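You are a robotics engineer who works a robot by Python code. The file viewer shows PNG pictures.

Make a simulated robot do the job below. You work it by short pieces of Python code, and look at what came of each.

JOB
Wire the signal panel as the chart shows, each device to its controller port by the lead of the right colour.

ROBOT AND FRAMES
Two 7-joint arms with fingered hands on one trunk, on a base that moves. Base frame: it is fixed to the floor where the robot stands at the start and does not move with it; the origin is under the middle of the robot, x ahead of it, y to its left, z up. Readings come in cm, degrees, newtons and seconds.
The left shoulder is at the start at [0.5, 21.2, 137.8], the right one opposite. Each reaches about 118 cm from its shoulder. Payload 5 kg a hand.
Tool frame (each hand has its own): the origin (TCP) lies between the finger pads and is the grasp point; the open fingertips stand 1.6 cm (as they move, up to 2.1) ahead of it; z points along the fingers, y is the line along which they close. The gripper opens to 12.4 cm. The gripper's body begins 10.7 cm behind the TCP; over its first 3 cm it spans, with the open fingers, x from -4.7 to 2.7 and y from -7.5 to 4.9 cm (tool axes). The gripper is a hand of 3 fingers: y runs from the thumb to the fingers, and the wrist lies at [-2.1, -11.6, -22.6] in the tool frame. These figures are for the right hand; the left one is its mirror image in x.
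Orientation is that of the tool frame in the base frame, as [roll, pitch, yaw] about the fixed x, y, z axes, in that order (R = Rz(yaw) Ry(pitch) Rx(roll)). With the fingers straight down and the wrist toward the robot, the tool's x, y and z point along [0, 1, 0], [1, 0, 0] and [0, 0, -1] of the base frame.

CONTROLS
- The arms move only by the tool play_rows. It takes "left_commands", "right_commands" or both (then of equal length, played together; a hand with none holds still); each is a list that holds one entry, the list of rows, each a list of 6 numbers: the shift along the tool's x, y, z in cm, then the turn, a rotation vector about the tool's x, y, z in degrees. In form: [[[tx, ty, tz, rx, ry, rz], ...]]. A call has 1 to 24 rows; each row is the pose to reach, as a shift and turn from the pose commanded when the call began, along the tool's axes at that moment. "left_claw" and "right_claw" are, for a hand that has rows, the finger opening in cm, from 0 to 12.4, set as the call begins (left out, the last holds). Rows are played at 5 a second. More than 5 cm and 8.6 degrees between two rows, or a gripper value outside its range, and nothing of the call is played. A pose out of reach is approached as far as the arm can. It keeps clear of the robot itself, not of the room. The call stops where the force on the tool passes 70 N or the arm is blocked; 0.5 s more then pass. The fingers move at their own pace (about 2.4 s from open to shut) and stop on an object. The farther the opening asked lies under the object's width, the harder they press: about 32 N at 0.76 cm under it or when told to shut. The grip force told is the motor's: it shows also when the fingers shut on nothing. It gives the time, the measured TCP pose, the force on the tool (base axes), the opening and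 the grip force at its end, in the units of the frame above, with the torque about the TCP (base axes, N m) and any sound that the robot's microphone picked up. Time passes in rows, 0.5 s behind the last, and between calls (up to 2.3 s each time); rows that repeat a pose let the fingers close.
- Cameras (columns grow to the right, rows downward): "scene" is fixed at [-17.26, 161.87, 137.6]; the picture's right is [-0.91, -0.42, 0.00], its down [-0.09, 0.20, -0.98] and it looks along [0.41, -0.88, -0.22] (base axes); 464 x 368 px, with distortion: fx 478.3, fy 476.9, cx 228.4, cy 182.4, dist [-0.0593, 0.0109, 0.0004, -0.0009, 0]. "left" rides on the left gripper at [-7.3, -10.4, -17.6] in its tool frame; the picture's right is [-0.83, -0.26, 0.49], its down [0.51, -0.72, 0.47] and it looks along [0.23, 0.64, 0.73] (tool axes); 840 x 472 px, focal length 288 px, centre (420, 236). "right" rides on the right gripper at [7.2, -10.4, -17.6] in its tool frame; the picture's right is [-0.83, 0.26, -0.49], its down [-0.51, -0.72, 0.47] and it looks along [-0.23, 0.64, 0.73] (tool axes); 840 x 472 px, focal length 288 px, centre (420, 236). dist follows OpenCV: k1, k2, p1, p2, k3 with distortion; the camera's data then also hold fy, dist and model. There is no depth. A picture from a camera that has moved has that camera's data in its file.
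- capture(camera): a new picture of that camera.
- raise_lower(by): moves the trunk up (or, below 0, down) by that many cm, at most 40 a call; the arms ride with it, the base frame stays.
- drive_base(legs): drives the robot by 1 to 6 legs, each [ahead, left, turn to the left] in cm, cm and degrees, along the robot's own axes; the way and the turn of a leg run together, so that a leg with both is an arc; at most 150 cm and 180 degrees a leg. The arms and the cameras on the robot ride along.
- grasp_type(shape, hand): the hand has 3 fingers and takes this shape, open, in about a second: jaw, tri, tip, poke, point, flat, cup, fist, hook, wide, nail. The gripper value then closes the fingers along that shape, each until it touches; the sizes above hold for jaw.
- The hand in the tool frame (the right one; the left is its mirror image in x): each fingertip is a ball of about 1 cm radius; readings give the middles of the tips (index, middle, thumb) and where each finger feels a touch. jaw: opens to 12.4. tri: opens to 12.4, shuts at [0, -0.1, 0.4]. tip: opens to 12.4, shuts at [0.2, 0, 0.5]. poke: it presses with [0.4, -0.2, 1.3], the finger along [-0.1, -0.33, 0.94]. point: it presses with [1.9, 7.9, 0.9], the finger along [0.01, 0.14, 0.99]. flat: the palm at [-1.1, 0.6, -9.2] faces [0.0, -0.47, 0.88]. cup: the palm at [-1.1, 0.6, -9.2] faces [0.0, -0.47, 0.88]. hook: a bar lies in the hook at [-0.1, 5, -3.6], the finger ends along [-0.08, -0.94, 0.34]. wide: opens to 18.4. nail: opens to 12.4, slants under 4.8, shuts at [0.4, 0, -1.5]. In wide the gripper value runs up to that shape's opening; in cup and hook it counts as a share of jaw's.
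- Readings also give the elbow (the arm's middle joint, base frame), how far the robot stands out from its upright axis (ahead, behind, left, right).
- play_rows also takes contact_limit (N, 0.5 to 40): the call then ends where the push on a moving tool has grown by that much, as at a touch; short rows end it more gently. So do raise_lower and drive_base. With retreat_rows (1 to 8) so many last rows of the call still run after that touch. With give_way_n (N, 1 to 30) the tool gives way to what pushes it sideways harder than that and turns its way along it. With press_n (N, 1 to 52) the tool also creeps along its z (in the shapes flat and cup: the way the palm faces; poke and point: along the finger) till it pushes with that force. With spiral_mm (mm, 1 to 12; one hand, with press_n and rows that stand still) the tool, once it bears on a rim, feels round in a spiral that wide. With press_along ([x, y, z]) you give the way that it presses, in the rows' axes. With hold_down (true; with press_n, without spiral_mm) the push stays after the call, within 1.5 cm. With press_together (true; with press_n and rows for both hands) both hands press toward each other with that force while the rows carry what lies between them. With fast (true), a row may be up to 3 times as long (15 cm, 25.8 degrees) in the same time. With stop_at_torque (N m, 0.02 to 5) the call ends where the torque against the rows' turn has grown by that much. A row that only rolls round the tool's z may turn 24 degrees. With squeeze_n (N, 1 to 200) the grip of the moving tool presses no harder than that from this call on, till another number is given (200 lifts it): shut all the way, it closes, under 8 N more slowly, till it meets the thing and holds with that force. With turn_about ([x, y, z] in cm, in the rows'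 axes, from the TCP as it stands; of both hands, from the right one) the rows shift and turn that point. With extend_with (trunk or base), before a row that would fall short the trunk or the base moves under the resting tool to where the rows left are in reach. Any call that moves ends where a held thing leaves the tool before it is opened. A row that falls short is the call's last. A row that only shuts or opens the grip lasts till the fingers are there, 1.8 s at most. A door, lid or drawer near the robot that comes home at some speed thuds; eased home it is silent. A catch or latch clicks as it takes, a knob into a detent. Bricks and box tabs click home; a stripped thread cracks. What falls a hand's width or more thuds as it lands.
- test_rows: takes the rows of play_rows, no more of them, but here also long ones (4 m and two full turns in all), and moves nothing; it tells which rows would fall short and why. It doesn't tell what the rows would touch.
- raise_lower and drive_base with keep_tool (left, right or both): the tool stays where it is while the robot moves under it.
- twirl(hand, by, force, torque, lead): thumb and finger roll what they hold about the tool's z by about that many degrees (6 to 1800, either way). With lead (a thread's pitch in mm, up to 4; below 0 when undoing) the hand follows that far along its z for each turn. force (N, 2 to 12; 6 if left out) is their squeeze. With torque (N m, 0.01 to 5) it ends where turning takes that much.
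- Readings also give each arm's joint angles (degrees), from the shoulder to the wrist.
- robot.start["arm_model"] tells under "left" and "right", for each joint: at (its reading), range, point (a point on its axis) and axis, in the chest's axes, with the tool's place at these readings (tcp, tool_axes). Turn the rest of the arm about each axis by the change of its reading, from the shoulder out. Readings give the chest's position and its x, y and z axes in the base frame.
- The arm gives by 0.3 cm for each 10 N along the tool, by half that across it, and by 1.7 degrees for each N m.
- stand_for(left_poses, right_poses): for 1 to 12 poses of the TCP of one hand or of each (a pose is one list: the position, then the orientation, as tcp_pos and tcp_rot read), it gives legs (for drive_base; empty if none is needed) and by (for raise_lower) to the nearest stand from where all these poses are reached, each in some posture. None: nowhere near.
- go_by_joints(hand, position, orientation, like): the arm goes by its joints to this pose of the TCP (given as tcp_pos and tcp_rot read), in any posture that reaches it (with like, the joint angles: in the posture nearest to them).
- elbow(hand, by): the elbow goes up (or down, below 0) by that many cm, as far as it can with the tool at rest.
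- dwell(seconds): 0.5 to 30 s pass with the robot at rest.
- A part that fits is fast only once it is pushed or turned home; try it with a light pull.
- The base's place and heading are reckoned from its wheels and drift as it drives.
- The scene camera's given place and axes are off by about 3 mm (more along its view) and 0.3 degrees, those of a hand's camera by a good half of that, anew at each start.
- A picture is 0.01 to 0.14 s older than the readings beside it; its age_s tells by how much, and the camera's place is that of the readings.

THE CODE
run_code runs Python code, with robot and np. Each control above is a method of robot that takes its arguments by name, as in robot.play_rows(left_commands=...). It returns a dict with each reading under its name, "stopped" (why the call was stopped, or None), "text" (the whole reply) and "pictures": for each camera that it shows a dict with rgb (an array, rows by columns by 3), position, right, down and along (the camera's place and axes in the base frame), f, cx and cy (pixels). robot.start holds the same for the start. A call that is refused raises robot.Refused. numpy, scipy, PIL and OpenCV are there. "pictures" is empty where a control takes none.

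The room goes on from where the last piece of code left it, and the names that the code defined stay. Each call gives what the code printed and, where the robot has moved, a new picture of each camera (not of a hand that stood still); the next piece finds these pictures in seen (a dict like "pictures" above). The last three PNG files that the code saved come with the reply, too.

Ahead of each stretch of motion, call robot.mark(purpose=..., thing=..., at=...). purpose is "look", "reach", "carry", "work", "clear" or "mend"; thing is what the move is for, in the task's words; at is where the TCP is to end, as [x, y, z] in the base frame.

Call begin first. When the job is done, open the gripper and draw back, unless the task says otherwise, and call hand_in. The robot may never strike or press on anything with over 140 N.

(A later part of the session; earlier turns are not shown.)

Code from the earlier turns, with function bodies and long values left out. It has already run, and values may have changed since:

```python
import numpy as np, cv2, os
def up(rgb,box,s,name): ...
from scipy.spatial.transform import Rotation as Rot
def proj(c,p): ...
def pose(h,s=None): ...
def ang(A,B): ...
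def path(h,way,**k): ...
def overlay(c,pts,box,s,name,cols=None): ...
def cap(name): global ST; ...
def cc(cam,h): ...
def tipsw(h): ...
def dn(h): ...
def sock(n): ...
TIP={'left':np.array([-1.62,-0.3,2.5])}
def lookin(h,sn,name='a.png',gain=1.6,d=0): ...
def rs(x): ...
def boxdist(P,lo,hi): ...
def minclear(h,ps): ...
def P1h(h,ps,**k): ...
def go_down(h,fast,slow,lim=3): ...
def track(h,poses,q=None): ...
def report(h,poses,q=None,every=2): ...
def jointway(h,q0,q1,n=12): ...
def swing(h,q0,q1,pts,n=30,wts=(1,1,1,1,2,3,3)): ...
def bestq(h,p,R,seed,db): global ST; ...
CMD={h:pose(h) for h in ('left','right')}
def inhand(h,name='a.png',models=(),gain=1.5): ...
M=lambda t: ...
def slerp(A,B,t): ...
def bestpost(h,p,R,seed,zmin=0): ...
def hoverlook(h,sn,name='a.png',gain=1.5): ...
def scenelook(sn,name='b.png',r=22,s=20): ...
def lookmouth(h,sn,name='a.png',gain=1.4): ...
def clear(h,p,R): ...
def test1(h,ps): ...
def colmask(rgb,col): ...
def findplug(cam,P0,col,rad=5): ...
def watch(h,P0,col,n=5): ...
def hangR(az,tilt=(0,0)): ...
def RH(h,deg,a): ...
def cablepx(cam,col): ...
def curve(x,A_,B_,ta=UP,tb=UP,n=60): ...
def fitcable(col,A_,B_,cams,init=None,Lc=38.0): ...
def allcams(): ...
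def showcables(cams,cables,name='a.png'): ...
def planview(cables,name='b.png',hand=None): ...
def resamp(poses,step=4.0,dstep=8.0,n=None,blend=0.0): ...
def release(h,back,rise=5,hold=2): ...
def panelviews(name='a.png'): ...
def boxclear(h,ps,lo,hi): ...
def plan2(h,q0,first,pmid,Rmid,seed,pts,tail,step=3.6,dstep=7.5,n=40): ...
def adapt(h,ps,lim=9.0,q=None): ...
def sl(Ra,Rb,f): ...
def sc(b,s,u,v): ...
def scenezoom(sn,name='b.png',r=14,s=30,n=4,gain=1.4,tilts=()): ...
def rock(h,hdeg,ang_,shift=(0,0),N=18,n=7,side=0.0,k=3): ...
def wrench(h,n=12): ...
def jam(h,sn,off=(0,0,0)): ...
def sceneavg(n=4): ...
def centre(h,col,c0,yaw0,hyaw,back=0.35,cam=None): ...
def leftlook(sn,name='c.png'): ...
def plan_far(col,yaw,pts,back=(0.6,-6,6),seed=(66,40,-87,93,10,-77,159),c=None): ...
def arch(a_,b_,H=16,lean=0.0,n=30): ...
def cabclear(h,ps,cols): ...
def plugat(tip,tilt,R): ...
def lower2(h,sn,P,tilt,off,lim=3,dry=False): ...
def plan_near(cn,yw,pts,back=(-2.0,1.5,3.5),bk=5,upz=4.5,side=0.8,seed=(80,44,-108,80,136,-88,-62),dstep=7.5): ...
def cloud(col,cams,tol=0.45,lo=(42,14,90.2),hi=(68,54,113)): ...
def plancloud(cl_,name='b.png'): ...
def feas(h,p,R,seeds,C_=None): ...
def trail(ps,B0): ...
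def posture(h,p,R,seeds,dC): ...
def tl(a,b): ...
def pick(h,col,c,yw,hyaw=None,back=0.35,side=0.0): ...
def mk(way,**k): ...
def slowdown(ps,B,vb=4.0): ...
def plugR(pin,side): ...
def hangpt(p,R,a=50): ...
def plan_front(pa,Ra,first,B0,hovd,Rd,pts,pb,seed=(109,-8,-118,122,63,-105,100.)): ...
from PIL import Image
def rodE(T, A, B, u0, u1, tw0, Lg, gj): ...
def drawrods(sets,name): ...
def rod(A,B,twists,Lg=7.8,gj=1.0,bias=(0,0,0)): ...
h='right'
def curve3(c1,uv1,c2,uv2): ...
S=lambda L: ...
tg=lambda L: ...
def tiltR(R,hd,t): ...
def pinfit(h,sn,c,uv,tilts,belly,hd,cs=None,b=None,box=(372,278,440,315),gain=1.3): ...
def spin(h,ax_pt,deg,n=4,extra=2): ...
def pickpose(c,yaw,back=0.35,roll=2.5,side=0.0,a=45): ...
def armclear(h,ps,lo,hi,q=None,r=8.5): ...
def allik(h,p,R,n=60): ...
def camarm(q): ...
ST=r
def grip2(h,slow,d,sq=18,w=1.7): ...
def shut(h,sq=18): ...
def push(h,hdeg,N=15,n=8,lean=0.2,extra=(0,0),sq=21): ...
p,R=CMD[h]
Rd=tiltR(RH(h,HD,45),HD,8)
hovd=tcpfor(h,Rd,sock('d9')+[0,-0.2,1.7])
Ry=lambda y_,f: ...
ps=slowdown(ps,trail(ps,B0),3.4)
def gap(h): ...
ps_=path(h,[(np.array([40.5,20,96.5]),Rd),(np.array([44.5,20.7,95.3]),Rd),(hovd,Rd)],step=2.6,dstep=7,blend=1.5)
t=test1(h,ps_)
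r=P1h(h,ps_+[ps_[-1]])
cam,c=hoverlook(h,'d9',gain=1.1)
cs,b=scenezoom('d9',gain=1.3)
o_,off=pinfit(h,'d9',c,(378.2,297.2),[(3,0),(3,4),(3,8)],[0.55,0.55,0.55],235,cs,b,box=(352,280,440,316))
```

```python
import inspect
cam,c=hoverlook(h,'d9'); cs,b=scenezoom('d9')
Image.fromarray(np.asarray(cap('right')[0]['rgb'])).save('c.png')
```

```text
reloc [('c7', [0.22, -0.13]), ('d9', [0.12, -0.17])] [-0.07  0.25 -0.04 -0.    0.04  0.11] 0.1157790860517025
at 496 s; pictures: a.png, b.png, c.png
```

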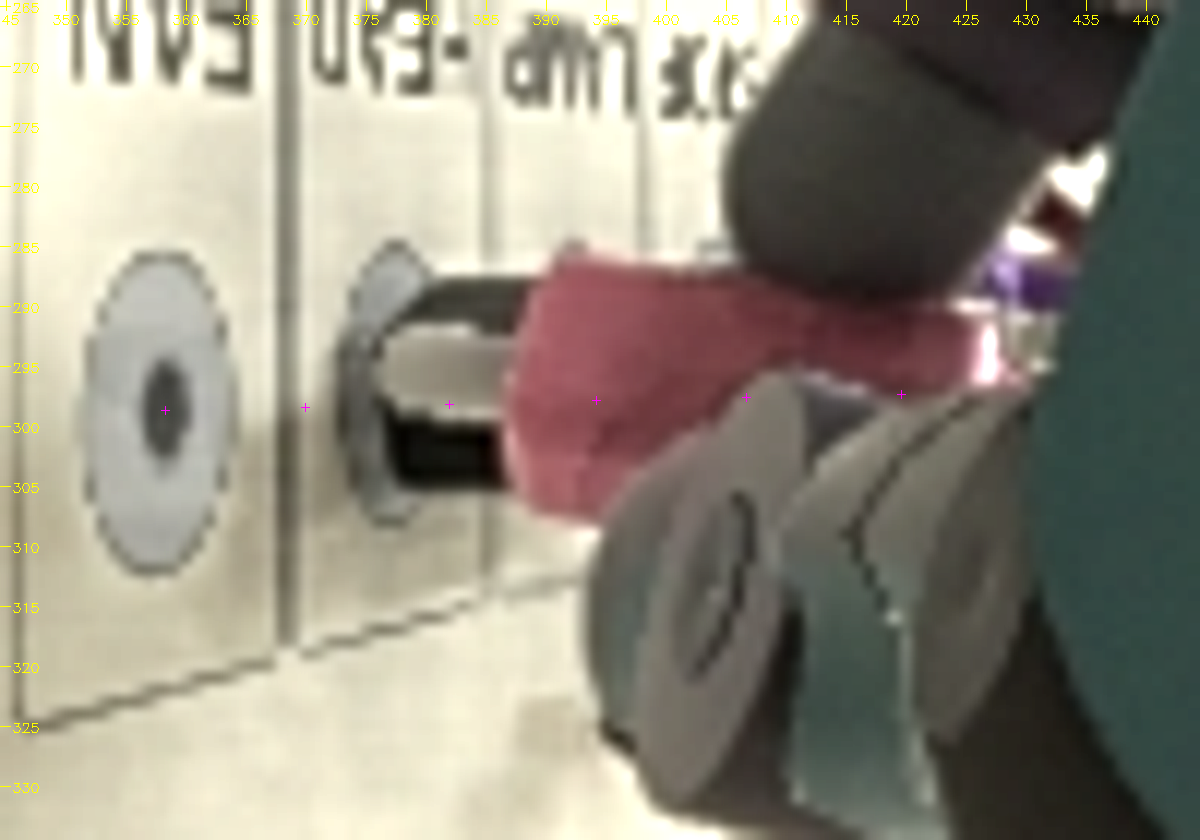

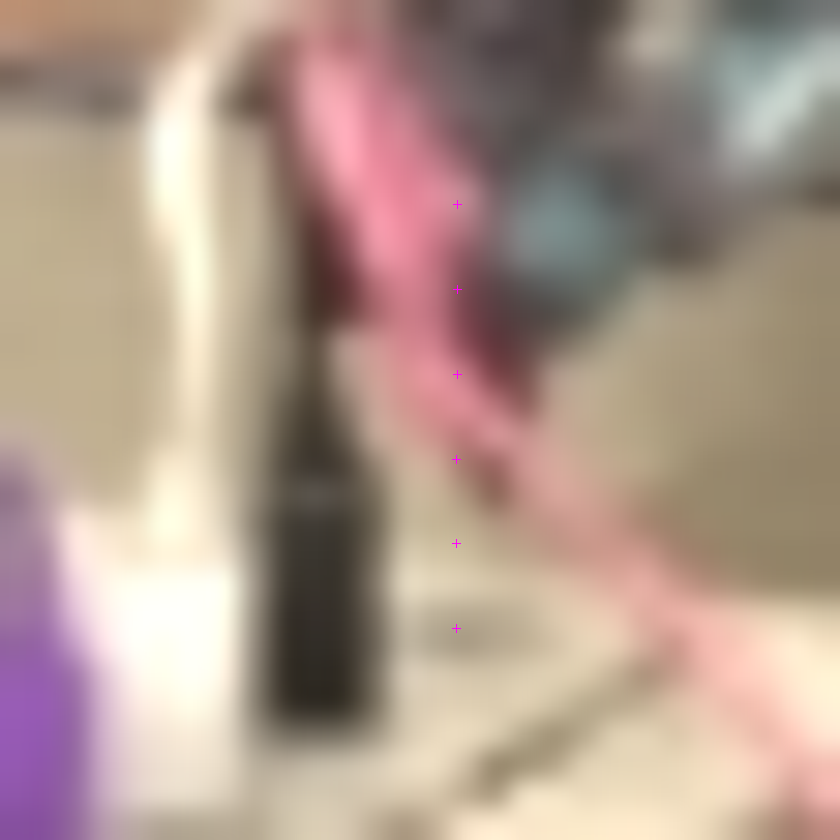

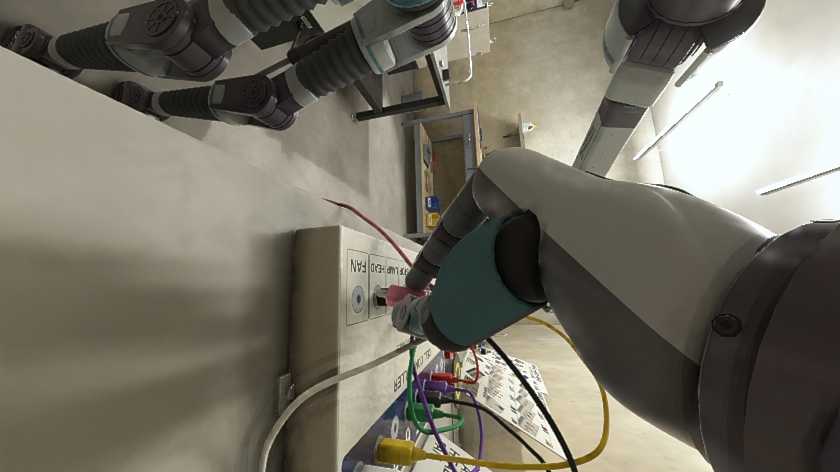

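```python
robot.mark(purpose='work',thing='pink lead plug into FAN socket',at=[47.4,19.3,92.4])
r=lower2(h,'d9',np.array([-0.09,0.2,1.6]),(0.5,3),off,lim=4)
lookin(h,'d9','a.png',d=0.7); cs,b=scenezoom('d9'); jam(h,'d9',off)
```

```text
[ 1.9  -0.47  2.68] every row is in reach {'chart': (22.9, 0, 6), 'wall': (37.2, 22, 0), 'panel': (0.4, 0, 7), 'table': (4.3, 0, 7)}
right err [0.06 0.   1.29] 0.45
t 497.5 stopped: stopped in row 5 (right hand): the force on the tool changed by as much as was asked; the commanded pose now lies on the row's line, as far along as the tool got
right p [47.42, 19.12, 93.57] rot [166.7, 46.7, -134.1] F [0.6, 0.1, -0.7] w 0.64 g 12.0 q [84.8, 64.8, -112.4, 98.3, -23.9, 58.3, 13.3] elb [18.84, -21.24, 131.91]
  | right_touch: [[0.23, 0.67, 0.49], -, [0.16, -0.76, 0.37]]
  | right joints allow a turn about the tool's z of: [170.0, -160.0]
  | stops so far: 1
  | stopped in row 5 (right hand): the force on the tool changed by as much as was asked; the commanded pose now lies on the row's line, as far along as the tool got
depth -0.29076584647289394
no sockets
F [ 0.6  0.1 -0.7] T [1. 1. 2.] top pressed toward (N cm): [-3.   1.1]
at 498 s; pictures: scene, right, a.png, b.png
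```

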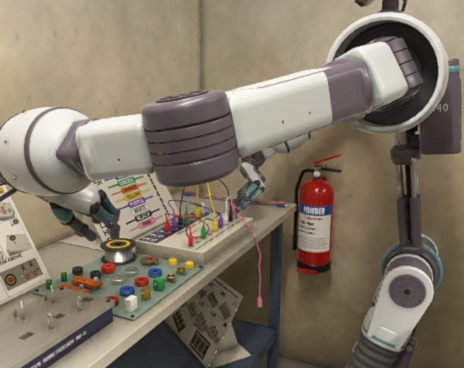

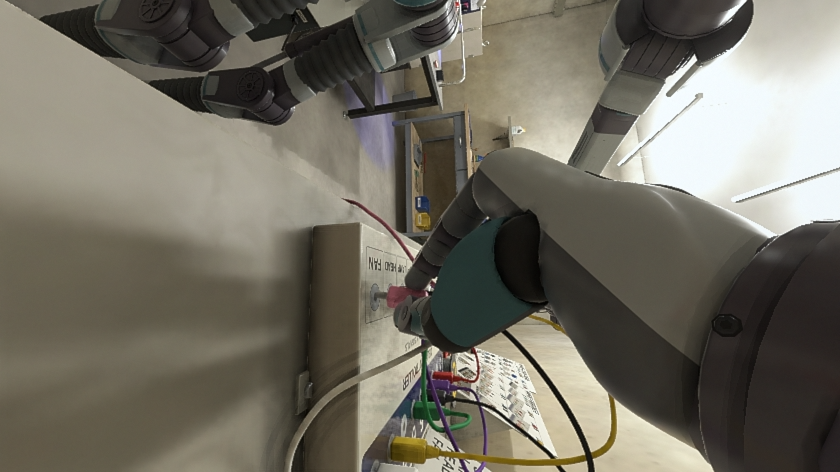

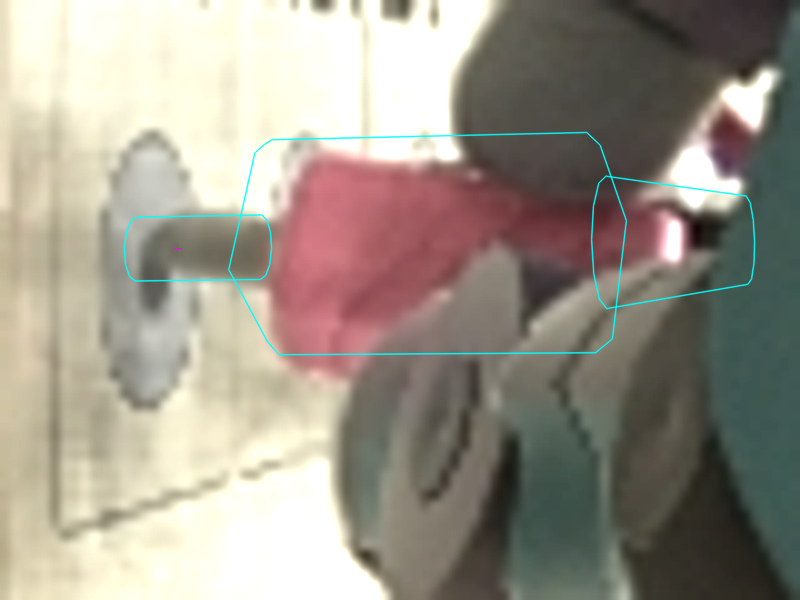

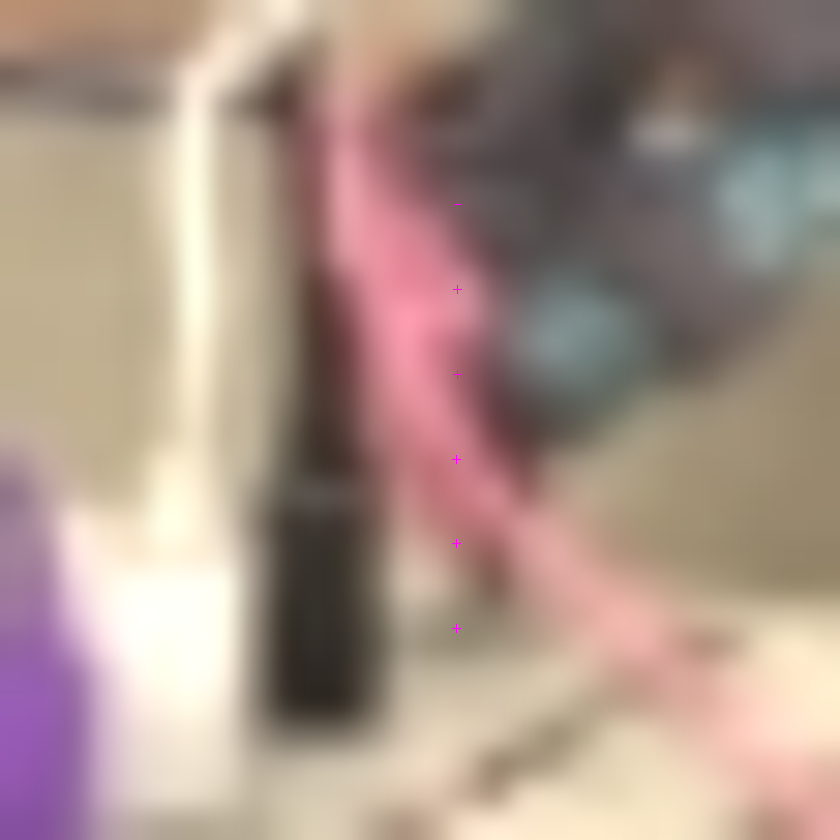

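```python
cam=cap(h)[0]; c=cc(cam,h); c=dict(c); c['position']=c['position']+off
box=(362,278,412,315); s=22
im=overlay(c,[sock('d9')+[0,0,z] for z in (0,1,2,3)],box,s,None); im=np.clip(im*1.4,0,255).astype(np.uint8)
for u in range(box[0],box[2],2): cv2.putText(im,str(u),(int((u-box[0])*s)-4,24),0,0.45,(255,0,0),1)
for v in range(box[1],box[3],2): cv2.putText(im,str(v),(2,int((v-box[1])*s)+15),0,0.45,(255,0,0),1)
Image.fromarray(im).save('a.png')
print(sock('d9'),proj(c,sock('d9')),c['position'],c['right'],c['down'])
print(np.array(tipsw(h)),TIP[h],pose(h)[0]+pose(h)[1]@TIP[h]+off-sock('d9'))
```

```text
[47.63 19.97 90.  ] [376.69 295.83] [46.74 -1.86 98.47] [0.02 0.22 0.97] [ 0.99  0.15 -0.06]
[[46.38 20.1  93.28]
 [45.99 14.89 99.24]
 [48.76 18.44 93.04]] [ 1.9  -0.47  2.68] [ 0.05 -0.02  0.29]
at 500 s; pictures: a.png
```

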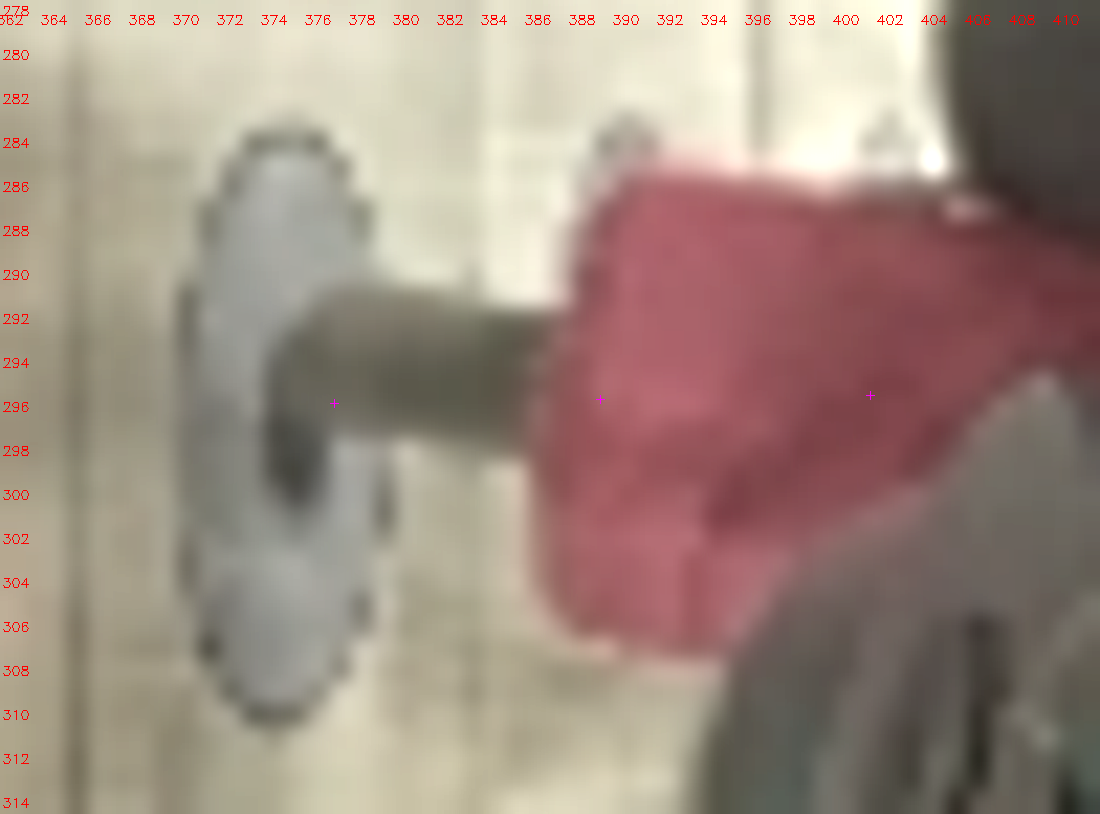

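```python
c0=cc(cap(h)[0],h); c=dict(c0); c['position']=c0['position']+off
uv=proj(c,sock('d9')); D=(sock('d9')-c['position'])@c['along']
d=(uv[0]-374.5)*D/288*np.array(c['right'])+(uv[1]-296.7)*D/288*np.array(c['down']); c['position']=c['position']+d; print(d,proj(c,sock('d9')))
cs,b=scenezoom('d9',n=6)
o_,off2=pinfit(h,'d9',c,(374.6,293.7),[(4,0),(8,0),(11,0)],[0.0,0.0,0.0],235,cs,b,box=(366,278,434,315))
```

```text
[-0.07  0.03  0.17] [374.5 296.7]
(4, 0) 0.0 pin [-0.25 -0.45  0.19] len 3.10 miss [ 0.19 -0.01 -0.01]
(8, 0) 0.0 pin [-0.25 -0.47  0.19] len 3.07 miss [ 0.4  -0.04 -0.06]
(11, 0) 0.0 pin [-0.25 -0.5   0.2 ] len 3.04 miss [ 0.55 -0.06 -0.11]
mid [-0.22 -0.44  3.3 ] off [-0.15  0.27  0.14]
at 502 s; pictures: a.png, b.png
```

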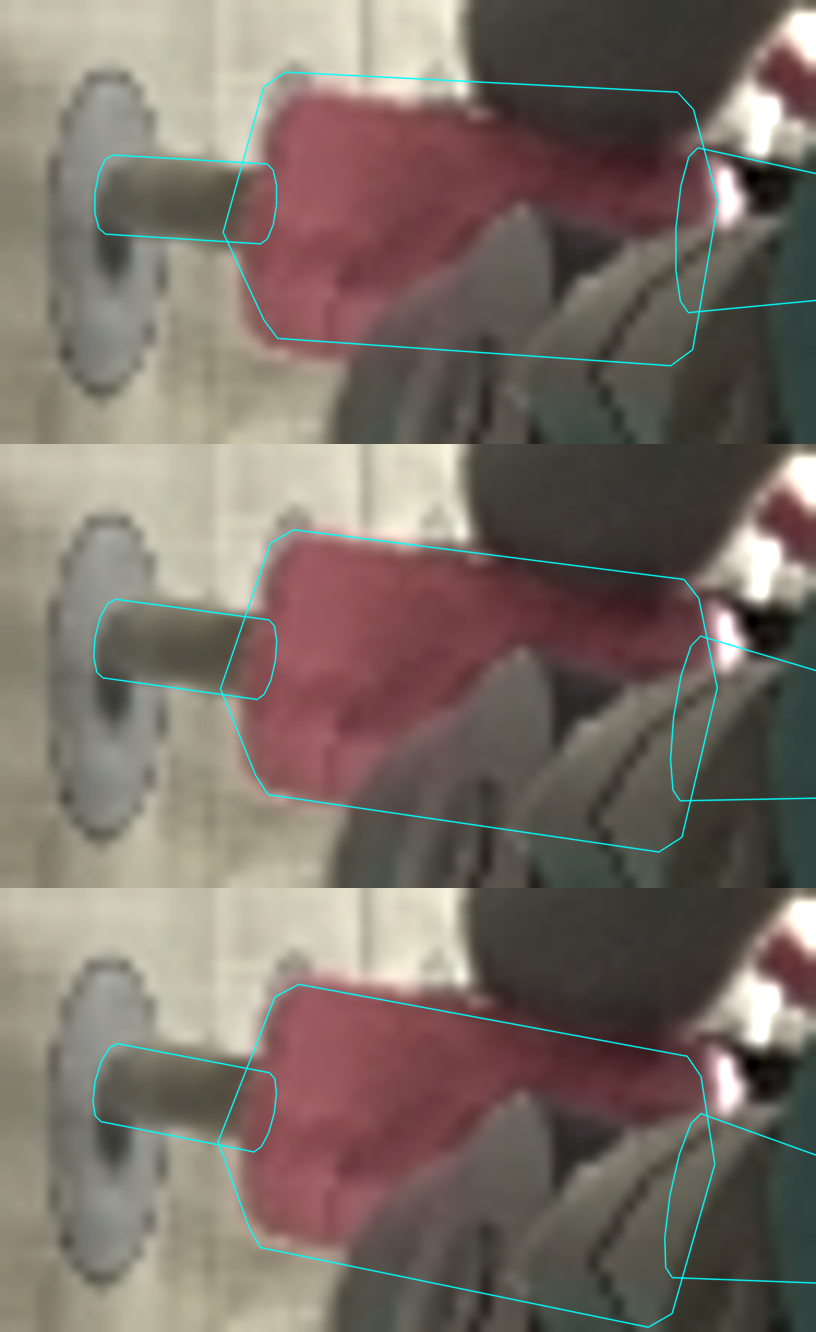

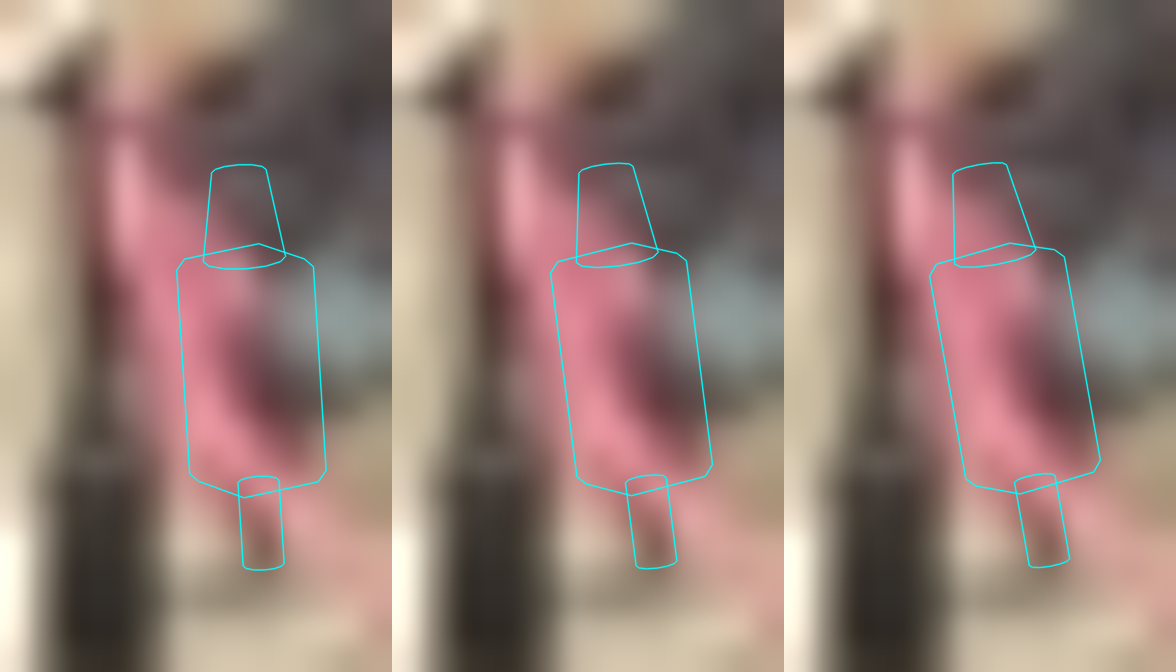

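```python
o_,off2=pinfit(h,'d9',c,(374.6,293.7),[(7,0),(7,6),(7,11)],[0.6,0.6,0.6],235,cs,b,box=(366,278,434,315))
ps=lower2(h,'d9',np.array([-0.25,-0.25,0.12]),(7,5),off2,dry=True)
```

```text
(7, 0) 0.6 pin [-0.23  0.05 -0.01] len 3.33 miss [ 0.05 -0.   -0.01]
(7, 6) 0.6 pin [-0.24 -0.28  0.12] len 3.22 miss [ 0.02 -0.   -0.  ]
(7, 11) 0.6 pin [-0.25 -0.54  0.22] len 3.15 miss [ 0. -0. -0.]
mid [-0.22 -0.44  3.3 ] off [-0.15  0.27  0.14]
[ 2.39 -0.47  2.66] every row is in reach {'chart': (23.0, 0, 8), 'wall': (38.0, 22, 0), 'panel': (0.6, 0, 8), 'table': (4.6, 0, 8)}
at 502 s; pictures: scene, a.png, b.png
```

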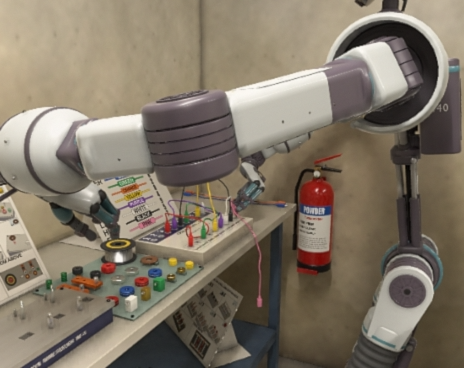

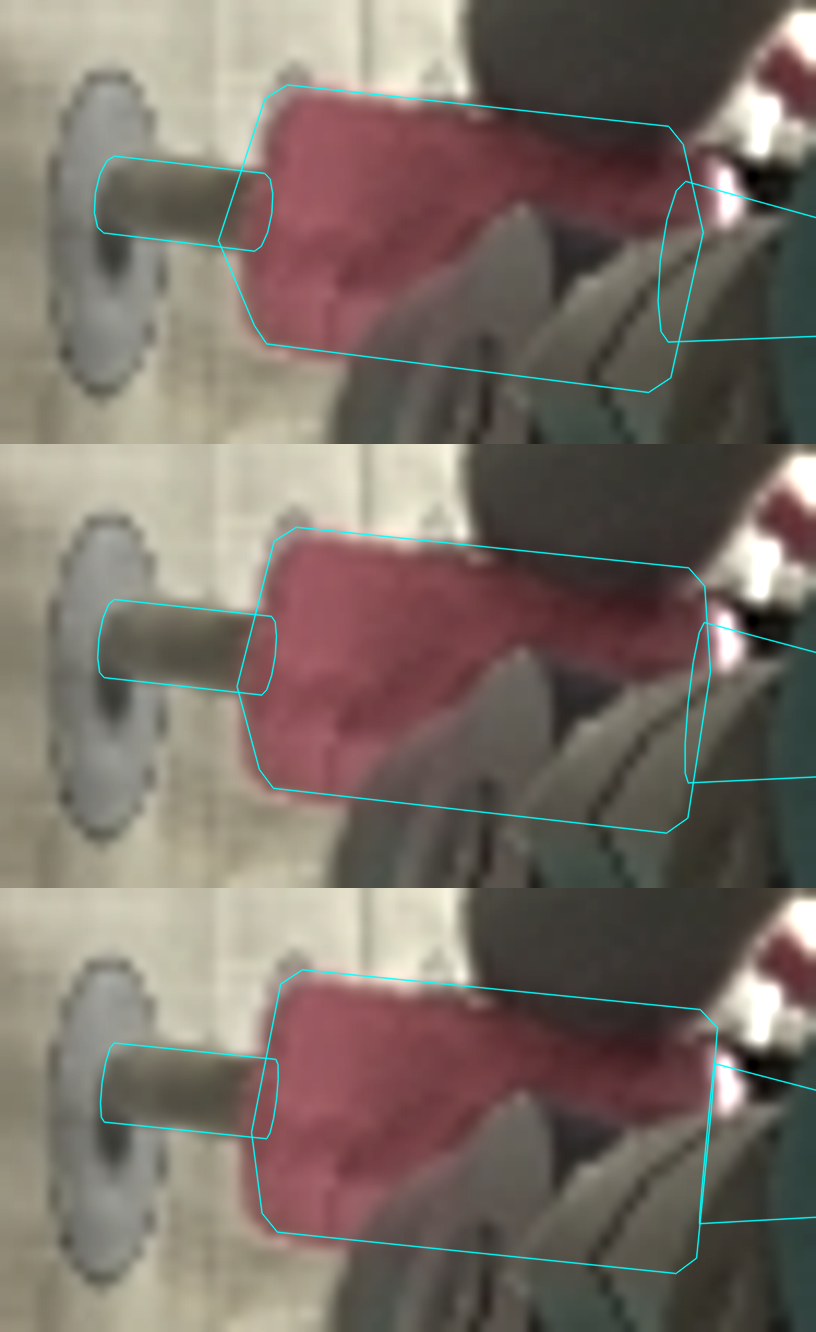

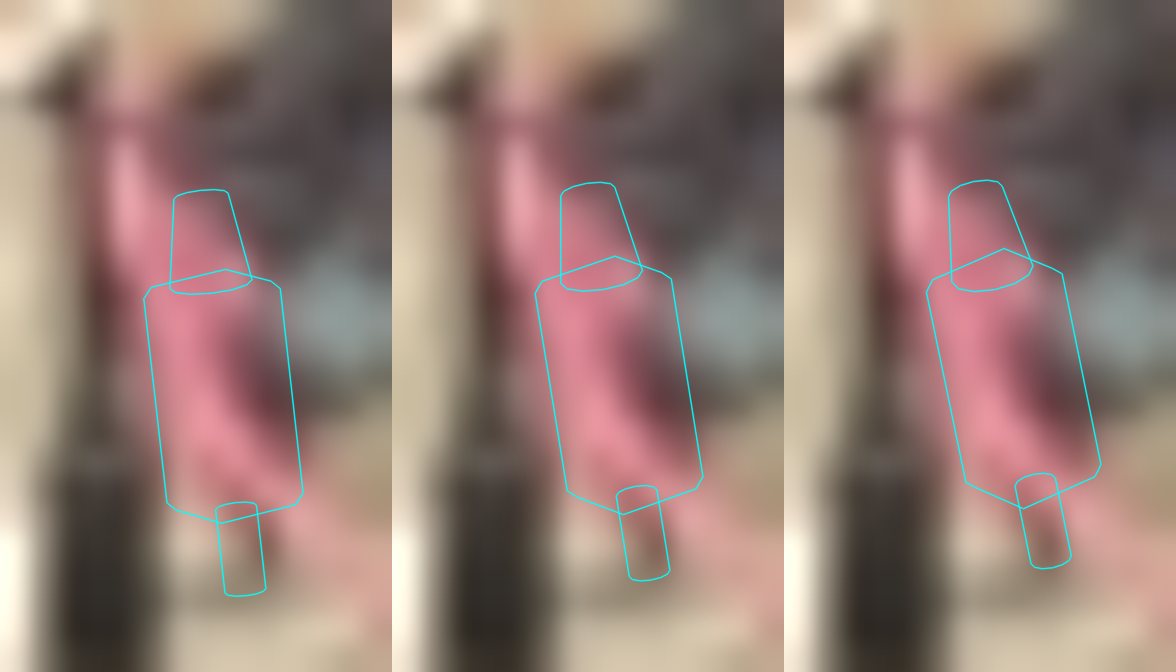

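```python
def recentre(h,sn,P,tilt,off,H=0.45):
    p,R=pose(h); TIP[h]=R.T@(sock(sn)+P-off-p); CMD[h]=(p,R); tip=p+R@TIP[h]
    R2=Rot.from_rotvec(np.radians([tilt[1],-tilt[0],0])).as_matrix()@R; n=max(int(np.ceil(ang(R,R2)/4)),1); ps=[]
    for i in range(1,n+1):
        f=i/n; Ri=sl(R,R2,f); ps.append((tip-np.array([P[0]*f,P[1]*f,(P[2]-H)*min(2*f,1)])-Ri@TIP[h],Ri))
    print(test1(h,ps),minclear(h,ps)); return P1h(h,ps)
r=recentre(h,'d9',np.array([-0.25,-0.38,0.16]),(6.5,7),off2)
def zoompin(h,sn,box=(360,278,420,315),s=18,name='a.png',gain=1.4,c=None):
    c=c or cc(cap(h)[0],h)
    im=overlay(c,[sock(sn)+[0,0,z] for z in (0,1,2,3)],box,s,None); im=np.clip(im*gain,0,255).astype(np.uint8)
    for u in range(box[0],box[2],2): cv2.putText(im,str(u),(int((u-box[0])*s)-4,24),0,0.42,(255,0,0),1)
    for v in range(box[1],box[3],2): cv2.putText(im,str(v),(2,int((v-box[1])*s)+14),0,0.42,(255,0,0),1)
    Image.fromarray(im).save(name); return c
c0=zoompin(h,'d9'); cs,b=scenezoom('d9',n=6)
```

```text
every row is in reach {'chart': (23.2, 0, 0), 'wall': (37.6, 22, 0), 'panel': (1.9, 0, 0), 'table': (5.8, 0, 0)}
right err [-0.12 -0.14 -0.02] 0.76
t 503.9 stopped: None
right p [47.15, 18.93, 93.75] rot [166.5, 57.0, -134.3] F [0.3, 0.3, -0.9] w 0.61 g 7.3 q [79.1, 66.8, -108.4, 98.0, -18.7, 58.7, 0.2] elb [16.65, -22.3, 130.53]
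  | right_touch: [[0.23, 0.77, 0.48], -, [0.28, -0.76, 0.48]]
  | right joints allow a turn about the tool's z of: [180.0, -140.0]
  | stops so far: 1
at 505 s; pictures: scene, right, a.png, b.png
```

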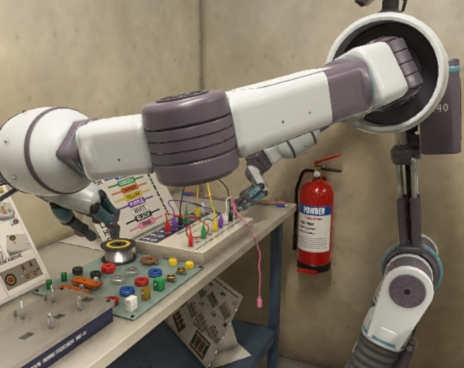

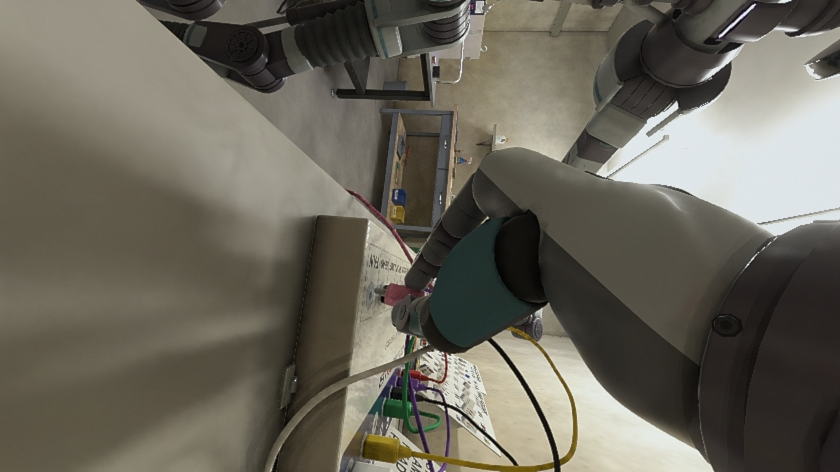

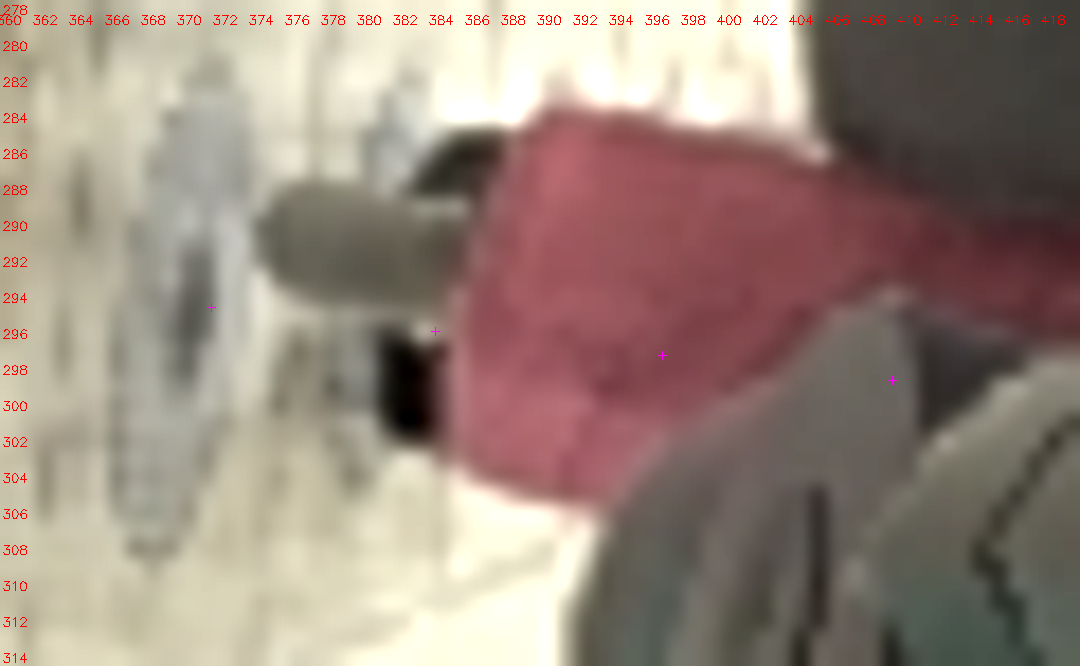

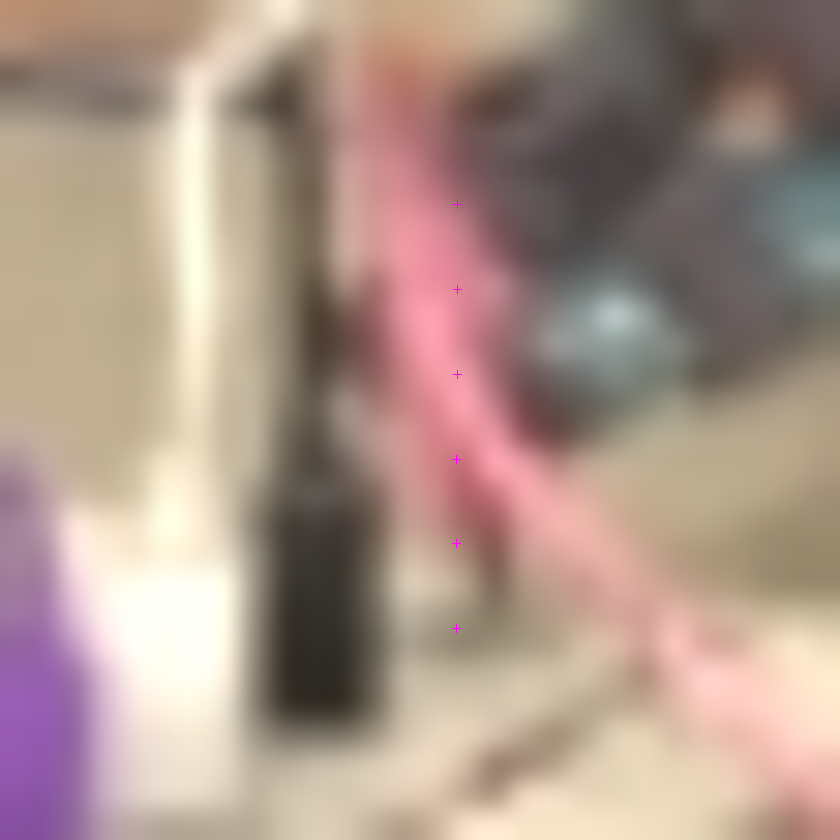

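```python
def camfix(h,sn,uv0,off):
    c0=cc(cap(h)[0],h); c=dict(c0); c['position']=c0['position']+np.array(off)
    uv=proj(c,sock(sn)); D=(sock(sn)-c['position'])@c['along']
    d=(uv[0]-uv0[0])*D/288*np.array(c['right'])+(uv[1]-uv0[1])*D/288*np.array(c['down']); c['position']=c['position']+d; return c
c=camfix(h,'d9',(369.6,294.6),(-0.1,0.25,0.05))
o_,off2=pinfit(h,'d9',c,(374.3,290.6),[(5,0),(5,5),(5,10)],[0.6,0.6,0.6],235,cs,b,box=(362,276,430,313))
```

```text
(5, 0) 0.6 pin [-0.34 -0.08  0.35] len 2.95 miss [-0.12  0.01  0.01]
(5, 5) 0.6 pin [-0.36 -0.33  0.41] len 2.90 miss [-0.14  0.01  0.01]
(5, 10) 0.6 pin [-0.37 -0.57  0.48] len 2.87 miss [-0.16  0.01  0.01]
mid [-0.31 -0.58  3.28] off [0.01 0.27 0.04]
at 507 s; pictures: a.png, b.png
```

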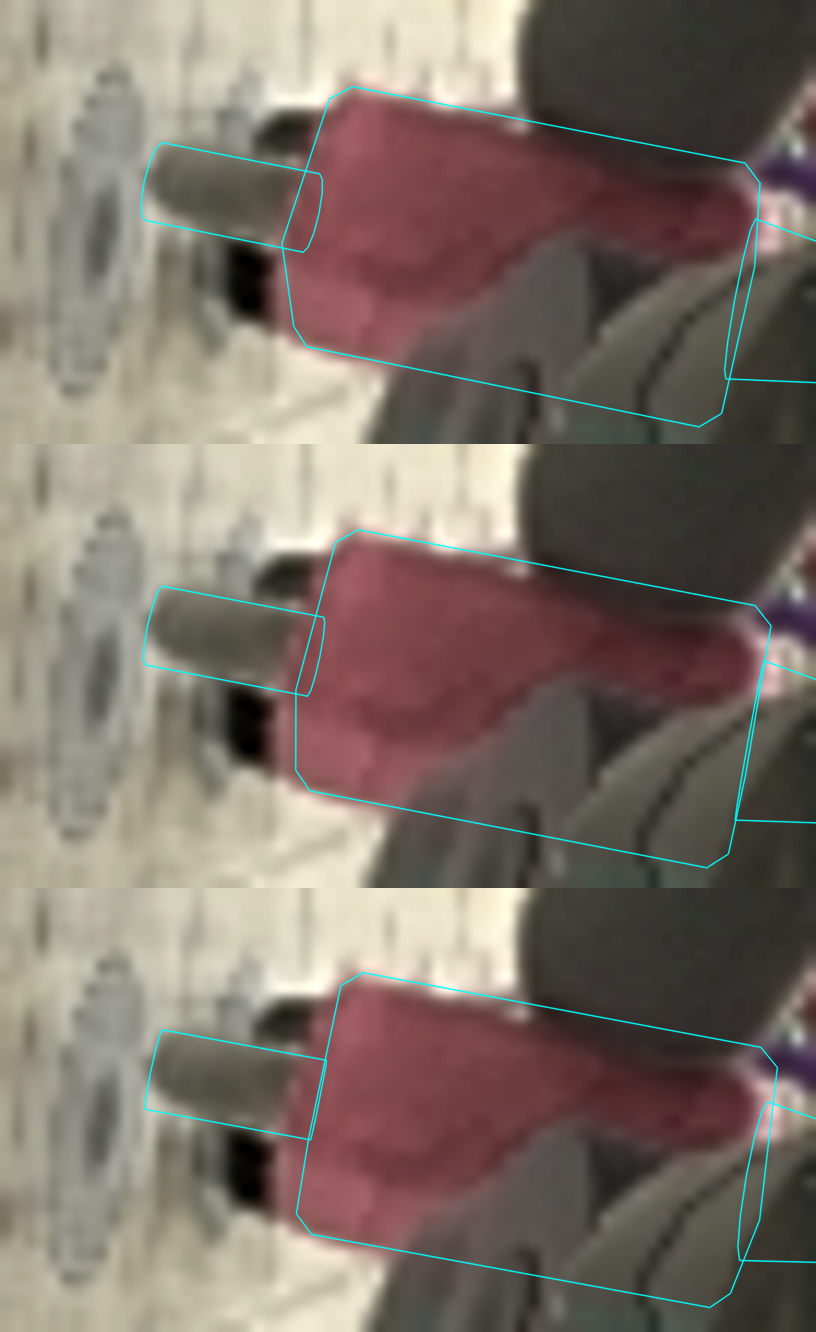

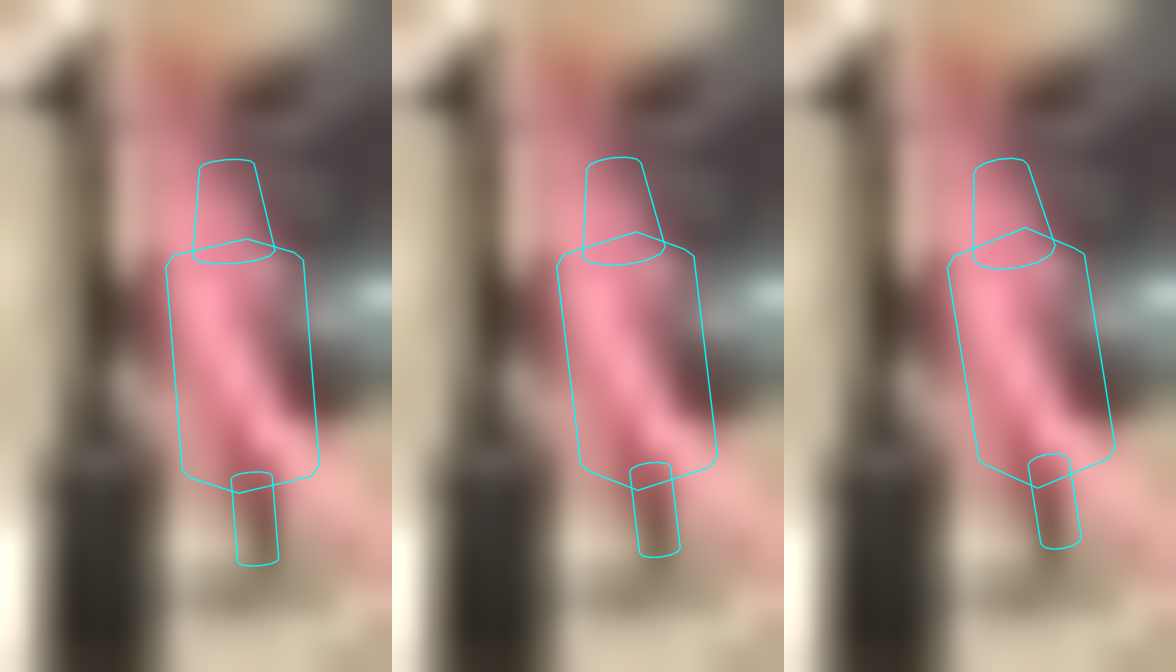

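```python
def lower3(h,sn,P,off,lim=3,zs=(-0.35,-0.15,0.05,0.25,0.45,0.65,0.85,1.0)):
    p,R=pose(h); TIP[h]=R.T@(sock(sn)+P-off-p); 
    pc,Rc=CMD[h]
    ps=[(pc-np.array([P[0],P[1],0]),Rc)]+[(pc-np.array([P[0],P[1],P[2]+z]),Rc) for z in zs if P[2]+z>0.05]
    r=P1h(h,ps,contact_limit=lim); CMD[h]=(pose(h)[0],Rc); print('depth',-(pose(h)[0]+pose(h)[1]@TIP[h]+off-sock(sn))); return r
print(CMD[h][0]-pose(h)[0])
r=lower3(h,'d9',np.array([-0.33,-0.22,0.38]),off2,lim=3)
c0=zoompin(h,'d9'); cs,b=scenezoom('d9',n=6); jam(h,'d9',off2)
```

```text
[0.12 0.14 0.02]
right err [-0.33 -0.01  0.96] 0.76
t 510.3 stopped: stopped in row 6 (right hand): the force on the tool changed by as much as was asked; the commanded pose now lies on the row's line, as far along as the tool got
right p [47.27, 19.28, 93.35] rot [166.5, 57.0, -134.3] F [1.0, 0.8, -0.2] w 0.83 g 11.7 q [78.6, 66.2, -108.0, 97.6, -18.7, 58.5, 0.2] elb [16.97, -22.12, 130.14]
  | right_touch: [[0.16, 0.54, 0.48], -, [0.22, -0.87, 0.4]]
  | right joints allow a turn about the tool's z of: [180.0, -140.0]
  | stops so far: 1
  | stopped in row 6 (right hand): the force on the tool changed by as much as was asked; the commanded pose now lies on the row's line, as far along as the tool got
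depth [ 0.21 -0.13  0.02]
F [ 1.   0.8 -0.2] T [-4. -5. -2.] top pressed toward (N cm): [ 1.5 -6.8]
at 511 s; pictures: scene, right, a.png, b.png
```

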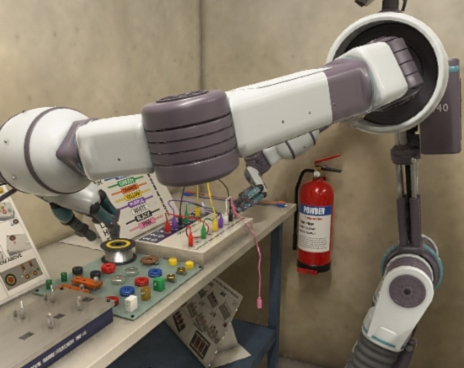

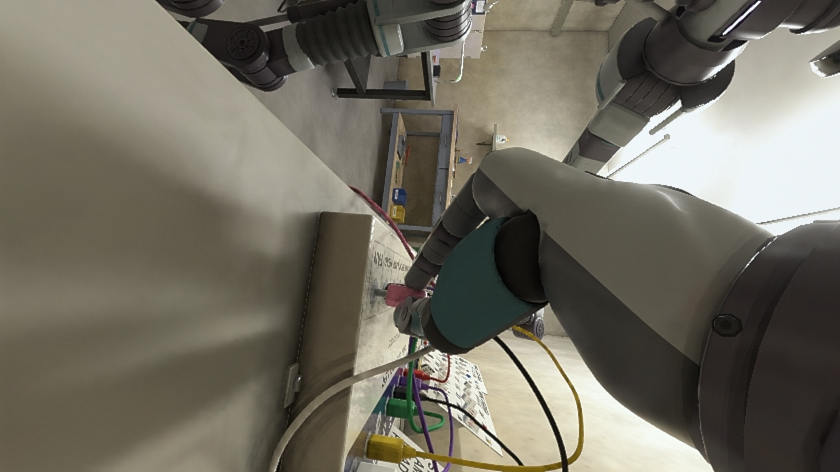

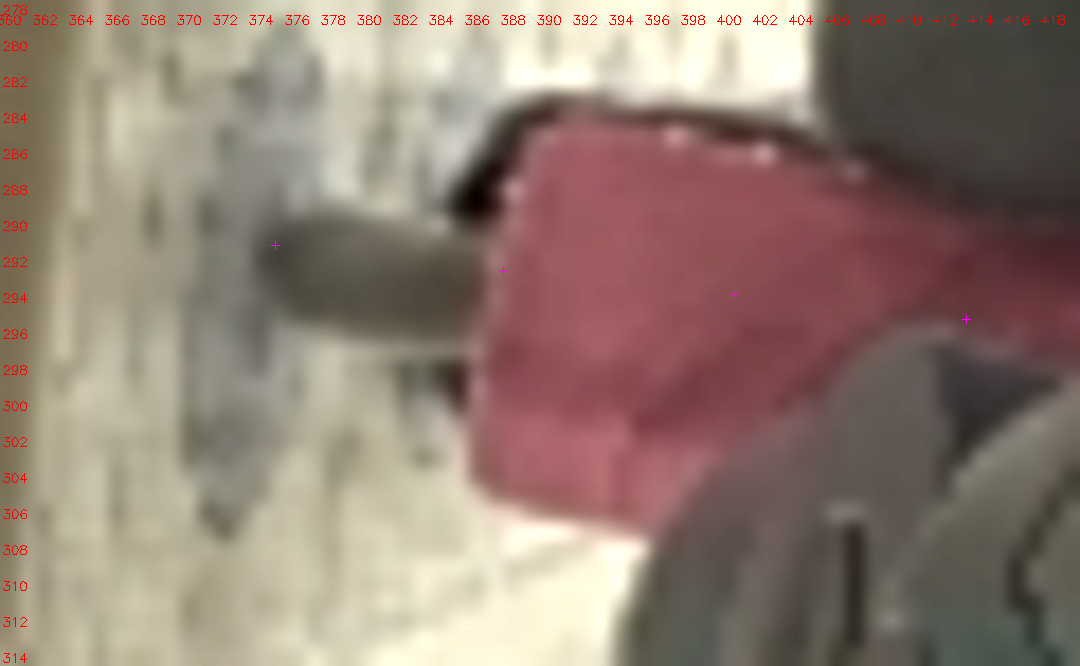

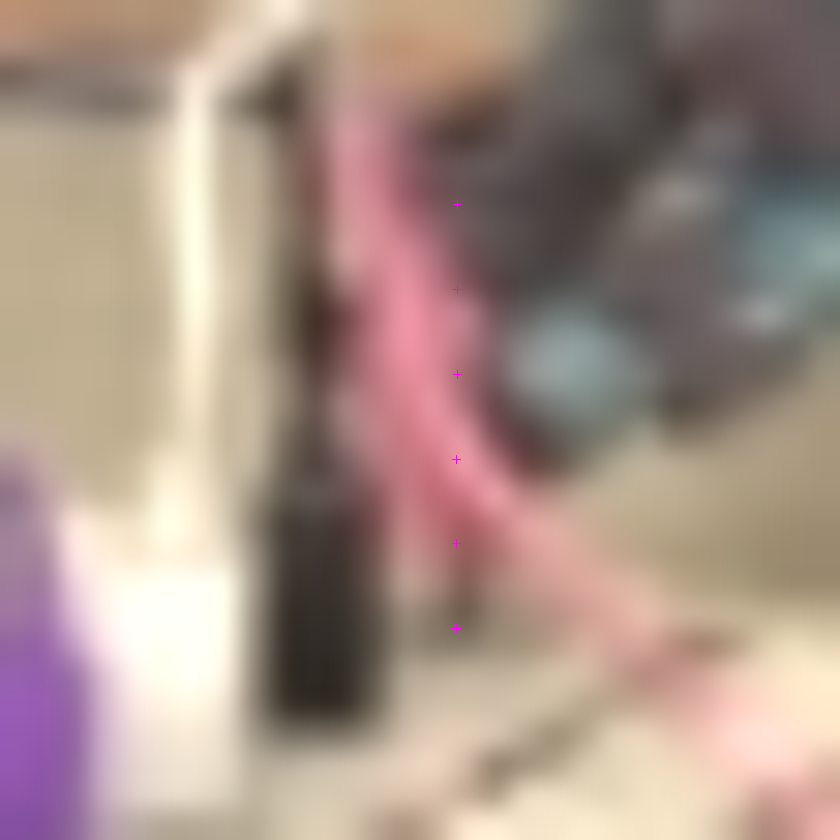

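```python
p,R=CMD[h]; d=np.array([0.08,0.02,0])
r=P1h(h,[(p+d,R)]*4,press_n=4.5,press_along=dn(h)); print(pose(h)[0]+pose(h)[1]@TIP[h]+off2-sock('d9'))
c0=zoompin(h,'d9'); cs,b=scenezoom('d9',n=6); jam(h,'d9',off2)
```

```text
right err [ 0.13 -0.08 -0.07] 0.76
t 514.2 stopped: None
right p [47.48, 19.22, 93.28] rot [166.5, 57.0, -134.3] F [0.4, 0.3, 1.0] w 0.66 g 8.0 q [78.3, 66.0, -107.8, 97.2, -18.7, 58.6, 0.0] elb [17.0, -21.89, 129.73]
  | left_mean force: [0.06, -0.14, -0.09]
  | right_mean force: [0.03, 0.1, 0.22]
  | right_touch: [[0.24, 0.62, 0.53], -, [0.33, -0.9, 0.41]]
  | right joints allow a turn about the tool's z of: [180.0, -140.0]
  | stops so far: 1
[ 0.    0.07 -0.09]
F [0.4 0.3 1. ] T [ 1. -3.  4.] top pressed toward (N cm): [ 1.4 -0.5]
at 515 s; pictures: scene, a.png, b.png
```

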